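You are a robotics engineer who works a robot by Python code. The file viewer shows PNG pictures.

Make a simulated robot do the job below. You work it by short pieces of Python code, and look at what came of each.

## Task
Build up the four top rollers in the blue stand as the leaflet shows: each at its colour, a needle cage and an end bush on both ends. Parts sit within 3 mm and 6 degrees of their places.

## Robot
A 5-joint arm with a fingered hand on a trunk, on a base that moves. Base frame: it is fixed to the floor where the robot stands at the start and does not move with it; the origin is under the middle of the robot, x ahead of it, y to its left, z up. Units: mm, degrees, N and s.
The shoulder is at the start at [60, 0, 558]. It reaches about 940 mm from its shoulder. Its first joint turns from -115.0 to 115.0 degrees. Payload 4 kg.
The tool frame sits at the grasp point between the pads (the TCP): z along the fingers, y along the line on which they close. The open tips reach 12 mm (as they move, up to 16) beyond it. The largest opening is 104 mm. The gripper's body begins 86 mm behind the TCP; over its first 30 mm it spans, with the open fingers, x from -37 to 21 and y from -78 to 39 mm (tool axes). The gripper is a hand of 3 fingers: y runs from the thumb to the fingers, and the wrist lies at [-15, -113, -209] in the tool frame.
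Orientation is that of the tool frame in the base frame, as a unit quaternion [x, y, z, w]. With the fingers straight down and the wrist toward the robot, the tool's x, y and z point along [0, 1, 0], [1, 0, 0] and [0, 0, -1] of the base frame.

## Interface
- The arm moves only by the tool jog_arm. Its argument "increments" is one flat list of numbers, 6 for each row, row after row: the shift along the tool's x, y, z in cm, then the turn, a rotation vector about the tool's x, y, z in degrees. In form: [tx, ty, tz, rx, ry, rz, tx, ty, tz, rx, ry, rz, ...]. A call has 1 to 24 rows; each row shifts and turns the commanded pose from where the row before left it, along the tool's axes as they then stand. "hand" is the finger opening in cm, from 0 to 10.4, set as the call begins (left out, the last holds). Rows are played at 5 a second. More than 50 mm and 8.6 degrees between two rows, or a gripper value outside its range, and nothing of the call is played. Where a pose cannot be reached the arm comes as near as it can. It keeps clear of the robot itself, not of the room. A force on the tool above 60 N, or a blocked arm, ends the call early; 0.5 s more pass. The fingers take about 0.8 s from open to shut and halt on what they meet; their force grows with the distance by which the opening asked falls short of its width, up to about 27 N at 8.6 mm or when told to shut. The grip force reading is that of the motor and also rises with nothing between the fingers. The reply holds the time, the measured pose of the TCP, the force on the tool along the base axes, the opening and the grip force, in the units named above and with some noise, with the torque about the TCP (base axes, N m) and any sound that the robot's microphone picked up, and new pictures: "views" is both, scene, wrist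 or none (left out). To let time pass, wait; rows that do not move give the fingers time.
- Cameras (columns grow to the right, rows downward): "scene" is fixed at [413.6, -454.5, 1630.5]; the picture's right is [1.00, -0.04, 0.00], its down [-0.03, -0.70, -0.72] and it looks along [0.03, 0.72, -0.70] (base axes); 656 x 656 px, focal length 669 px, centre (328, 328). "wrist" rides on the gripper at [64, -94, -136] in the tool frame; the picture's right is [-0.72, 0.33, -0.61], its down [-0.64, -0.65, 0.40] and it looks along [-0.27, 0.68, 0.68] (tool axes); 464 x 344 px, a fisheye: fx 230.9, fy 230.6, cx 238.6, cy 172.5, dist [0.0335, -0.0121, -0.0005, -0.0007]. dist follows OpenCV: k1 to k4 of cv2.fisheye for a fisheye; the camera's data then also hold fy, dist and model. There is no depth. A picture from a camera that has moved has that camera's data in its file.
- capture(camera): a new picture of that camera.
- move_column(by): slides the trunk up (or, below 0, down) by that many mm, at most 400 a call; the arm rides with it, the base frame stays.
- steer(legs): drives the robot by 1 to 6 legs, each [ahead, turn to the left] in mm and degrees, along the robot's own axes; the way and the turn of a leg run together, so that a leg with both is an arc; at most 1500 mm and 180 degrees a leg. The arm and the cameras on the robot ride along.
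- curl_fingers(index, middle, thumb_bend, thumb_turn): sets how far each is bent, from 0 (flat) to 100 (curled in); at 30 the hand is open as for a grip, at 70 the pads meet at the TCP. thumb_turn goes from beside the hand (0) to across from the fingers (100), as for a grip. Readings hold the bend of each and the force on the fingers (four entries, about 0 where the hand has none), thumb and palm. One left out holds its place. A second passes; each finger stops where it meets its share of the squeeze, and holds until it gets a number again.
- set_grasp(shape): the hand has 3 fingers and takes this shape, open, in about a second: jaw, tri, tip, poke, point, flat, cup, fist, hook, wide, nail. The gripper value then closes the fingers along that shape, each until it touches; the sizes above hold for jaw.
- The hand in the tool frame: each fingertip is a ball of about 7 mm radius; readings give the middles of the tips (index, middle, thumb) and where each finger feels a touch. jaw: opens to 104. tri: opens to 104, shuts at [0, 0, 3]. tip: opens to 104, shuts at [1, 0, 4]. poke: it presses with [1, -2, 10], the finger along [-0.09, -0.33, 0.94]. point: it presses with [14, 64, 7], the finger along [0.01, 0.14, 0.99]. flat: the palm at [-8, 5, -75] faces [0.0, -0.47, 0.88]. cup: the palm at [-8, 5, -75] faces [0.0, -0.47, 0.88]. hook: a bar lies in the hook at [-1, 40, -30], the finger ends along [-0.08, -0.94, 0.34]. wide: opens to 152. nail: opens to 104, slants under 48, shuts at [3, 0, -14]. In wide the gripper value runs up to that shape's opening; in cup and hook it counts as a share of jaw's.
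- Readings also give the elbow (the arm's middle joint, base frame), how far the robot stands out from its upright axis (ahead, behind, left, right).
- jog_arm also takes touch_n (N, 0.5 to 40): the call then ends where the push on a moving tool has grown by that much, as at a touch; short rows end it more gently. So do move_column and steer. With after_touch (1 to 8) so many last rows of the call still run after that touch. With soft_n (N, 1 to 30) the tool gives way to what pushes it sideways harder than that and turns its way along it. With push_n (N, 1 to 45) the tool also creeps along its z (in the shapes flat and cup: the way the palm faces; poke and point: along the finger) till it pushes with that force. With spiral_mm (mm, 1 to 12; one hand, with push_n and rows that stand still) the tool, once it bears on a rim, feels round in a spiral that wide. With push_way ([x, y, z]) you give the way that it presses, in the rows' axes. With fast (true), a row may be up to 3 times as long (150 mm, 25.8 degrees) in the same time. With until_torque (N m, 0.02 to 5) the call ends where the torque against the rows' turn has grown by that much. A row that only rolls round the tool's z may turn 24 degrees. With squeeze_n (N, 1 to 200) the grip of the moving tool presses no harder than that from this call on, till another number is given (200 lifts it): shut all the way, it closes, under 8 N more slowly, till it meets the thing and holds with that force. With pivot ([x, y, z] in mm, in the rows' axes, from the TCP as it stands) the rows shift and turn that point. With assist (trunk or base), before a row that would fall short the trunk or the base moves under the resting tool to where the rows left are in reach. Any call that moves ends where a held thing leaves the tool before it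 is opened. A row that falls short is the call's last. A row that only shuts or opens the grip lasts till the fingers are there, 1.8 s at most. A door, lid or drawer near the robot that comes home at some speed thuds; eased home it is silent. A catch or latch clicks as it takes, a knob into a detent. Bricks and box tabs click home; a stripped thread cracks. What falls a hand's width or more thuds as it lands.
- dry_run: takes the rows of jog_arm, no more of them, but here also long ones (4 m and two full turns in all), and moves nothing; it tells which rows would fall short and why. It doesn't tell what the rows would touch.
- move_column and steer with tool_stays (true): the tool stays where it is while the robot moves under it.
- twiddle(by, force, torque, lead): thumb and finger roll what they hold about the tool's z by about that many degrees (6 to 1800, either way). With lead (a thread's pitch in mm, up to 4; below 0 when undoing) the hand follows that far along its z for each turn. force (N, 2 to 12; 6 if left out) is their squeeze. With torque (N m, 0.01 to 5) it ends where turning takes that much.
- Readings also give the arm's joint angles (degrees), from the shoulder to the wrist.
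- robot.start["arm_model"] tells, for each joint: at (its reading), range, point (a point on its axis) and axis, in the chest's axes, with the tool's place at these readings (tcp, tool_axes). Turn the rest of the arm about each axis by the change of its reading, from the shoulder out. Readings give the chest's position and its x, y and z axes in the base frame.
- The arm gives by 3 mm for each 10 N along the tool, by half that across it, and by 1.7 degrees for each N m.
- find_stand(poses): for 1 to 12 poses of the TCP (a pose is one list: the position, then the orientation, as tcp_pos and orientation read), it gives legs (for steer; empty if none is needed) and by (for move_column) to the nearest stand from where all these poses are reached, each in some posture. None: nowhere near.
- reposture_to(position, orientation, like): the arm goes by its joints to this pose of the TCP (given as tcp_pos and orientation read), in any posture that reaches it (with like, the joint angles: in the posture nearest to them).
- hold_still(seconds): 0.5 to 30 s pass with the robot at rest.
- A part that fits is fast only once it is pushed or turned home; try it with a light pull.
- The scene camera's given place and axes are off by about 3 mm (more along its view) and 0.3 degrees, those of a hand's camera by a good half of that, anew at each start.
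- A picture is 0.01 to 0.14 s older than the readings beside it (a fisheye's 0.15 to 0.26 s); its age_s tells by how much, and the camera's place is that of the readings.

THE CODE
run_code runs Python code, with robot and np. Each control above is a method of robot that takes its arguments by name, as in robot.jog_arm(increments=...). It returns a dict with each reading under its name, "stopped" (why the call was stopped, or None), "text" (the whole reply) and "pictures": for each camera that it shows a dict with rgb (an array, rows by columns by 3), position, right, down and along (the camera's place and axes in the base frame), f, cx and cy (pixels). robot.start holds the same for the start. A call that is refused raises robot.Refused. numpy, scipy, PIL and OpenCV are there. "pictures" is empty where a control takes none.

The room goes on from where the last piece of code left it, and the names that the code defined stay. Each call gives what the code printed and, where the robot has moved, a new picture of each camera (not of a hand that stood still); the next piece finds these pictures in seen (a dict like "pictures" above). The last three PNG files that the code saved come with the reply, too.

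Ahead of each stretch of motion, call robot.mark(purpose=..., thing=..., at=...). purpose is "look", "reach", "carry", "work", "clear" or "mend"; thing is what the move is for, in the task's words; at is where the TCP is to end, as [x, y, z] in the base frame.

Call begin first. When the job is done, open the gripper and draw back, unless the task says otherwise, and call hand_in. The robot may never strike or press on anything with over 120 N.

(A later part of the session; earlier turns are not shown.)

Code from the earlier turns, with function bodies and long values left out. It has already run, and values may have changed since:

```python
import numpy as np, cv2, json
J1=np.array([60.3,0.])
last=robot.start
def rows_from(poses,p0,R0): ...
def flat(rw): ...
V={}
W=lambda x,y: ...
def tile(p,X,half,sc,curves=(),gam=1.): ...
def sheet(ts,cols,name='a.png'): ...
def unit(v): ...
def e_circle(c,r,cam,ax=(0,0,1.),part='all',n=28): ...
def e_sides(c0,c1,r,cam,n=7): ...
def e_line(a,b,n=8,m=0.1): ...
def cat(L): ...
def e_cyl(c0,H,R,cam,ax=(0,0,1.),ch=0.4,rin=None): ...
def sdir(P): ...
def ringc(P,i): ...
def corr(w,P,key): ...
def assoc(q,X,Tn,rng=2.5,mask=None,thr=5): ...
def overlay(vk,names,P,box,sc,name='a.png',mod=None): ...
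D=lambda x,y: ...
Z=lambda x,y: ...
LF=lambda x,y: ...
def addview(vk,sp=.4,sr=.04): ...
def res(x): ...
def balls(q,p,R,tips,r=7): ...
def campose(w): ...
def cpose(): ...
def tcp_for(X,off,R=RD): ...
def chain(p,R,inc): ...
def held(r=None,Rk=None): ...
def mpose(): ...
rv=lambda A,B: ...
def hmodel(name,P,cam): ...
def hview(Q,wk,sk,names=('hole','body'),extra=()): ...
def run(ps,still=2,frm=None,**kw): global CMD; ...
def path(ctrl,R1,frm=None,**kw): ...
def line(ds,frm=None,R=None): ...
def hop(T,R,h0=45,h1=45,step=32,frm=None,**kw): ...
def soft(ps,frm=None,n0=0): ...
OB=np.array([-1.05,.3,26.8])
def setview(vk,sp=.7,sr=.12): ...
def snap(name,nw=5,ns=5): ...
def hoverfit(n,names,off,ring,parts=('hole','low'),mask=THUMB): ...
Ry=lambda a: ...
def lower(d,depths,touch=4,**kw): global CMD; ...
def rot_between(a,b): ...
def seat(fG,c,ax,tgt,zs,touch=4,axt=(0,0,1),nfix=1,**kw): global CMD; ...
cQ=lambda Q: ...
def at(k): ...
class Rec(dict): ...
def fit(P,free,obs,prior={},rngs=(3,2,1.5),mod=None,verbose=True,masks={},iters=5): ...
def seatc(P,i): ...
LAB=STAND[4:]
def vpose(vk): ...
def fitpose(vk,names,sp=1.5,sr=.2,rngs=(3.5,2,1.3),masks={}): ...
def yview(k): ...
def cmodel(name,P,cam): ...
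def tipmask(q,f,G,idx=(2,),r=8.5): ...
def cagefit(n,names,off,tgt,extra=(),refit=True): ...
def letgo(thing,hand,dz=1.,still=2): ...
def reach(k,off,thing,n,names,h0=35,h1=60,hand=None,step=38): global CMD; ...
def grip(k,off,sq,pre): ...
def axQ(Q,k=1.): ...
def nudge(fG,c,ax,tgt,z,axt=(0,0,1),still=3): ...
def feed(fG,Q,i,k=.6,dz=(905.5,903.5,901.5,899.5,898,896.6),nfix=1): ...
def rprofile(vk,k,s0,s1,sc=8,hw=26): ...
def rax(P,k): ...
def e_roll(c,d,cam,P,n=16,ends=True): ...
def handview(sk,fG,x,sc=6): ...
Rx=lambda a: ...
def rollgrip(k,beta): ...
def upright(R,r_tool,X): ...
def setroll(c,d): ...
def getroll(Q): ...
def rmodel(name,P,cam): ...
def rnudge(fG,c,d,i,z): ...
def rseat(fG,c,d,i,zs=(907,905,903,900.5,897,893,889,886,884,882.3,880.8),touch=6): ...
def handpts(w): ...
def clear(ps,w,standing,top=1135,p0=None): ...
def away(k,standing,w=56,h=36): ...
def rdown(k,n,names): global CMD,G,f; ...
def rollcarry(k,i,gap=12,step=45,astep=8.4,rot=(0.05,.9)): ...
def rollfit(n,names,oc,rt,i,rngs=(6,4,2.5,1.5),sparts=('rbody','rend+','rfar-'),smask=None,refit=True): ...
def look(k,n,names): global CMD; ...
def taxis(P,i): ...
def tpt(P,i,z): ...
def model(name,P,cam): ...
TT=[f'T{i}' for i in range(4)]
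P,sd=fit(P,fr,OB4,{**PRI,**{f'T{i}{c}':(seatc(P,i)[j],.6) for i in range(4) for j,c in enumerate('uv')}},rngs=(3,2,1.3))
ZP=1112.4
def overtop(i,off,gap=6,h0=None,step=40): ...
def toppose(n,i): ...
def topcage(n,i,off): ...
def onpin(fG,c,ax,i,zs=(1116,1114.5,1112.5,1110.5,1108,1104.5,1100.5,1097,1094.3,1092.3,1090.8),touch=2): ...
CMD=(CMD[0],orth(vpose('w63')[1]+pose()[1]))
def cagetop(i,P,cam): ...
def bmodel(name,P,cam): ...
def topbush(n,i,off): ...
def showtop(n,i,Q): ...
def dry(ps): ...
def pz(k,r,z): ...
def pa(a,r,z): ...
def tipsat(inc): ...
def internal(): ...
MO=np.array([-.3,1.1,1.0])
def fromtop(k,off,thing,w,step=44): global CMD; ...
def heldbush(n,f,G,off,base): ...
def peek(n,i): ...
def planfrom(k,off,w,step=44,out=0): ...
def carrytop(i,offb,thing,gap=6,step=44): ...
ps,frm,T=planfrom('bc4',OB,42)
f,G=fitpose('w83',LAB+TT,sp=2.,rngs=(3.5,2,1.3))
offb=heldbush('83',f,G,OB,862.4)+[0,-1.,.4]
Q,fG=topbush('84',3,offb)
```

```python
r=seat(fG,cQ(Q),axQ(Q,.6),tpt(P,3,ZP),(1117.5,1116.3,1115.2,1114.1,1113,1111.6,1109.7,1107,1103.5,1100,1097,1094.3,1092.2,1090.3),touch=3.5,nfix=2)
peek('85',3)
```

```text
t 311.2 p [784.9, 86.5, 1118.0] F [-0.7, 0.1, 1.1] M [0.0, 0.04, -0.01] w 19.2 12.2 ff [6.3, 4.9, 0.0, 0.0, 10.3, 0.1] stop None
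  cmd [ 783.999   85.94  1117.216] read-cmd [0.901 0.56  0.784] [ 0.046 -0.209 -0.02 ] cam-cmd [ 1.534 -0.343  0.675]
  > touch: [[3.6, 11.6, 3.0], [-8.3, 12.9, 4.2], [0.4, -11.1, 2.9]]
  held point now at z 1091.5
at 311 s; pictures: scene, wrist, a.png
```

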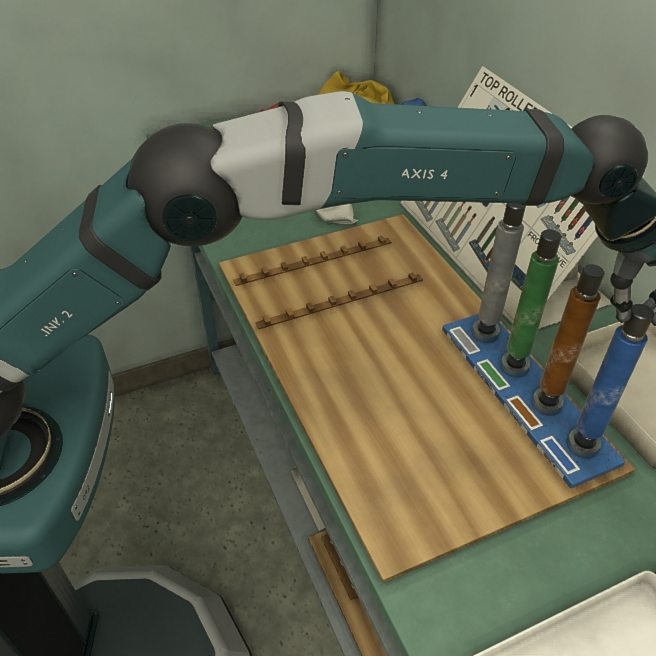

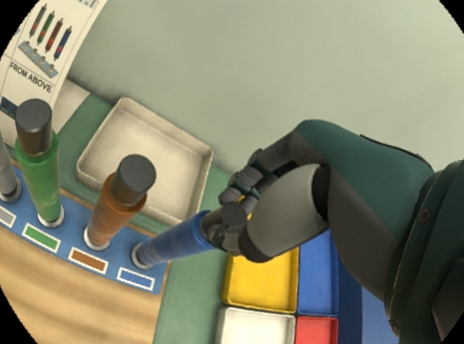

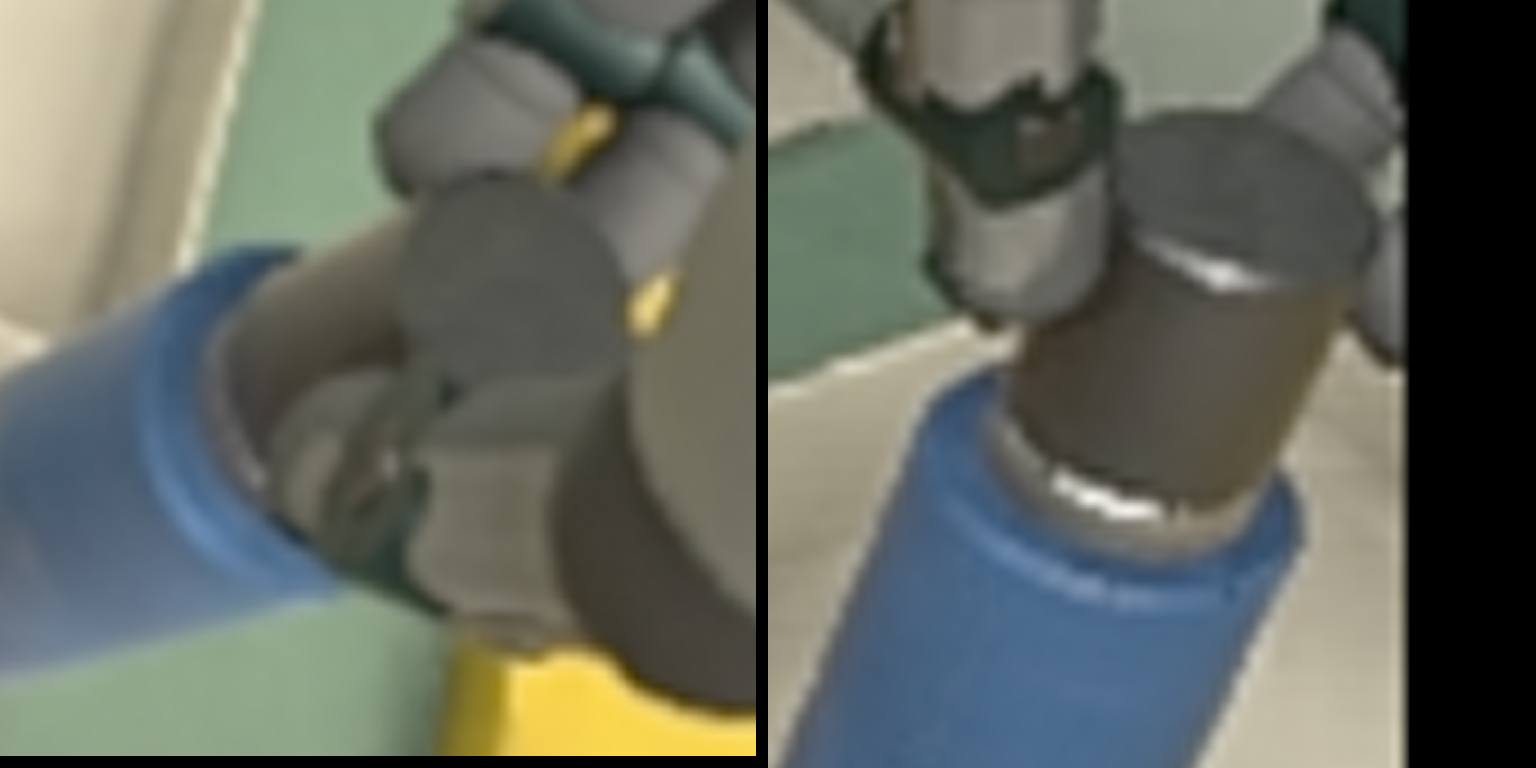

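```python
p0,R0=CMD; rad=unit(np.r_[p0[:2]-J1,0])
T,R=tcp_for([575,120,1110],[0,0,0])
ps=path([p0+[0,0,70],p0+[0,0,90],p0+[0,0,75]-rad*90,T+[30,0,50],T],R,step=44)
cl=clear(ps,50,range(4),top=ZP+9); pi_,Ri=internal(); frm=(pi_+MO,Ri)
t=robot.dry_run(increments=flat(rows_from(ps,*frm)))['text']; print(len(ps),[c_[0] for c_ in cl],[(p-p0).round().tolist() for p,_ in ps],frm[0]-p0,t.split('\n')[0])
assert 'every row' in t and min(c_[0] for c_ in cl[2:])>=12
letgo('end bush on the blue roller',5.0,0,2)
robot.mark(purpose='clear',thing='the finished top rollers',at=T.tolist())
run(soft(ps),still=3,frm=frm)
qw,qs=snap('86')
```

```text
9 [7, 18, 41, 53, 58, 66, 77, 92, 105] [[-0.0, -0.0, 21.0], [-5.0, -0.0, 50.0], [-32.0, 0.0, 69.0], [-71.0, 4.0, 68.0], [-109.0, 11.0, 58.0], [-144.0, 19.0, 44.0], [-174.0, 27.0, 27.0], [-196.0, 32.0, 9.0], [-209.0, 34.0, -7.0]] [1.599 1.04  0.958] every row is in reach
t 312.6 p [786.6, 85.6, 1116.3] F [-0.1, 0.1, -0.8] M [-0.03, -0.02, 0.02] w 49.9 0.0 ff [0.0, 0.0, 0.0, 0.0, 0.0, 0.0] stop None
  cmd [ 783.999   85.94  1117.216] read-cmd [ 2.601 -0.34  -0.916] [ 0.046 -0.209 -0.02 ] cam-cmd [ 2.243  0.904 -0.413]
  > mean force: [0.04, -0.24, 0.59]
t 315.3 p [574.2, 117.4, 1107.3] F [-0.1, -0.3, 0.0] M [0.03, 0.01, -0.01] w 49.9 0.1 ff [0.0, 0.0, 0.0, 0.1, 0.0, 0.0] stop None
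  cmd [ 575.  120. 1110.] read-cmd [-0.8 -2.6 -2.7] [-0.25   0.056 -0.043] cam-cmd [ 0.025 -2.836 -1.177]
  > mean force: [-0.12, -0.01, 0.1]
at 315 s; pictures: scene, wrist
```

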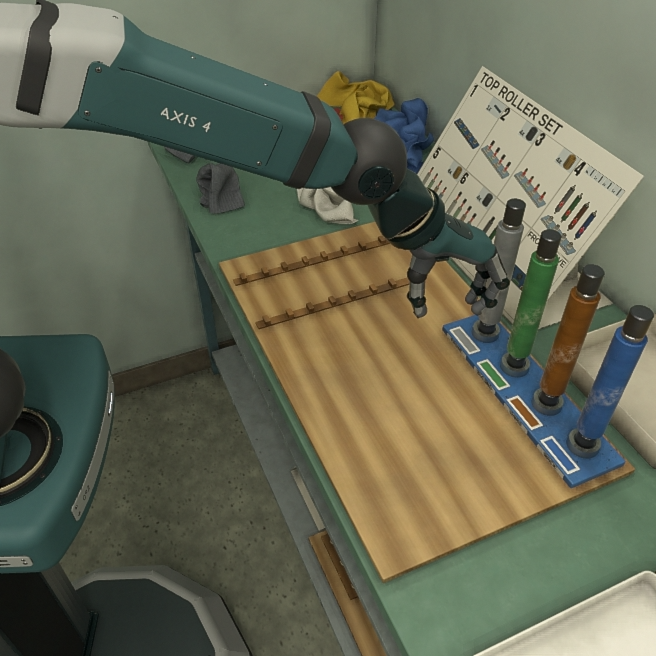

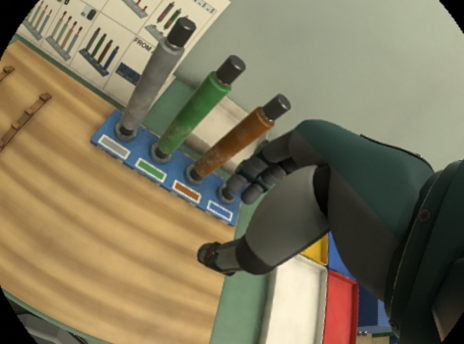

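```python
f,G=fitpose('w86',LAB+['T0','T1','T2'],sp=2.,rngs=(5,3.5,2,1.3))
ts=[]
for i in range(4):
    P['hx'],P['hy'],P['hz']=tpt(P,i,1091); P['ha']=P['hb']=0
    obs={'s86':['blow','btop']}; 
    if i<3: obs['w86']=['blow','btop']
    else: obs['w85']=[]
    pr={'ha':(0,3),'hb':(0,3),'hx':(P['hx'],1.5),'hy':(P['hy'],1. if i<3 else .5),'hz':(1091,2)}
    Q,sd=fit(P,['hx','hy','hz','ha','hb'],{k:v for k,v in obs.items() if v},pr,mod=bmodel,rngs=(2,1.4,1.1),verbose=False)
    print(i,'bush - place',(cQ(Q)-np.r_[seatc(P,i)[:2],1091]).round(1),'tilt',round(Q['ha'],1),round(Q['hb'],1),'roller tilt',np.degrees(taxis(P,i)[1][:2]).round(2),'roller foot off',(tpt(P,i,911)-seatc(P,i))[:2].round(1))
    q=corr(V['s86'],Q,None); ts.append(tile(q,tpt(P,i,1100),30,6,[],gam=.7))
for i in range(4):
    q=corr(V['s86'],P,None); ts.append(tile(q,tpt(P,i,900),30,6,[],gam=.7))
sheet(ts,4)
from PIL import Image
a=np.asarray(robot.start['pictures']['scene']['rgb']); b=np.asarray(V['s86']['rgb'])
Image.fromarray(np.concatenate([a,b],1).astype(np.uint8)).save('b.png')
w=np.asarray(V['w86']['rgb']).astype(np.uint8); Image.fromarray(w[0:240,0:320]).resize((1280,960),Image.LANCZOS).save('c.png')
```

```text
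{'w86': (279, 0.32)}
0 bush - place [ 0.6 -1.1  1.2] tilt 0.7 0.5 roller tilt [ 0.05 -0.16] roller foot off [ 0.3 -0.5]
1 bush - place [-1.   0.5  1. ] tilt -0.2 -0.2 roller tilt [-0.12  0.15] roller foot off [-0.3  0.3]
2 bush - place [-0.3  1.8  1. ] tilt -0.0 -0.2 roller tilt [-0.19  0.15] roller foot off [0.2 0.7]
3 bush - place [0.7 1.2 0.4] tilt 0.1 0.1 roller tilt [0.06 0.21] roller foot off [0.1 0.4]
at 315 s; pictures: a.png, b.png, c.png
```

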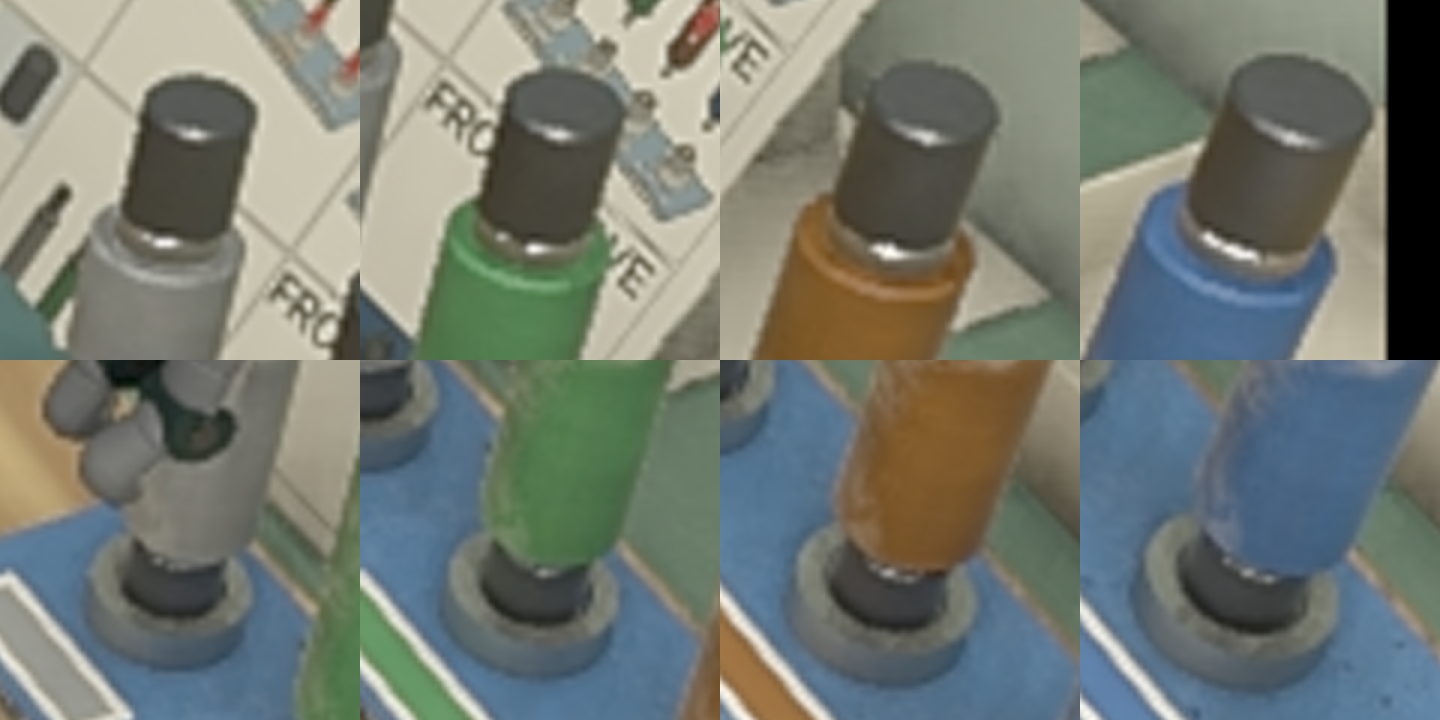

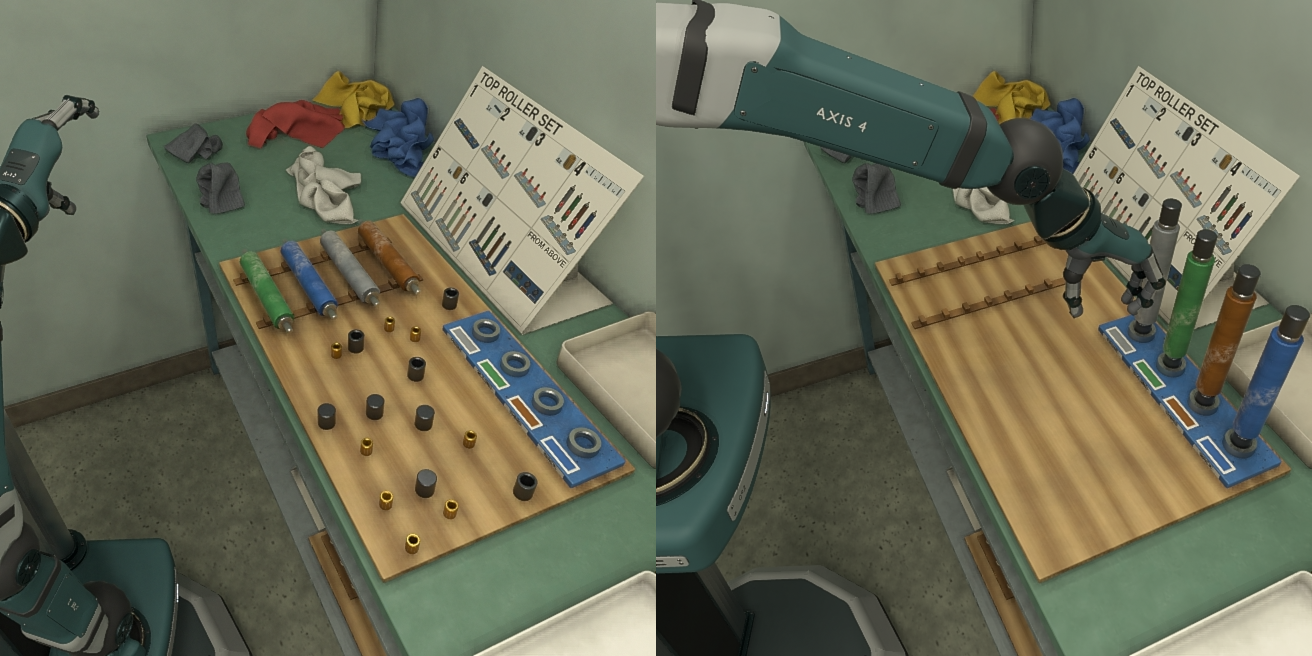

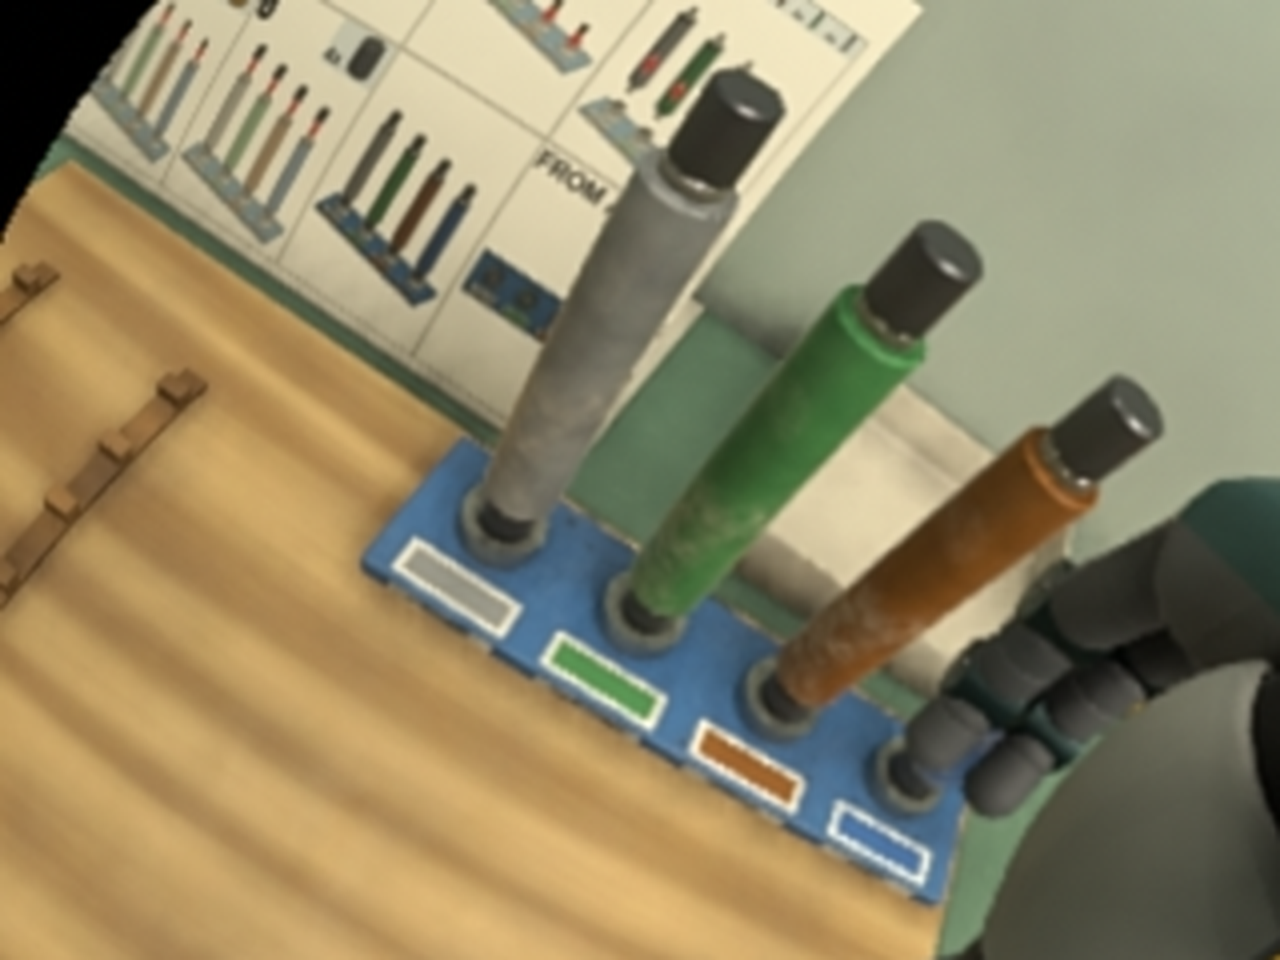

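Request:
hand_in()

```text
Handed in.
```

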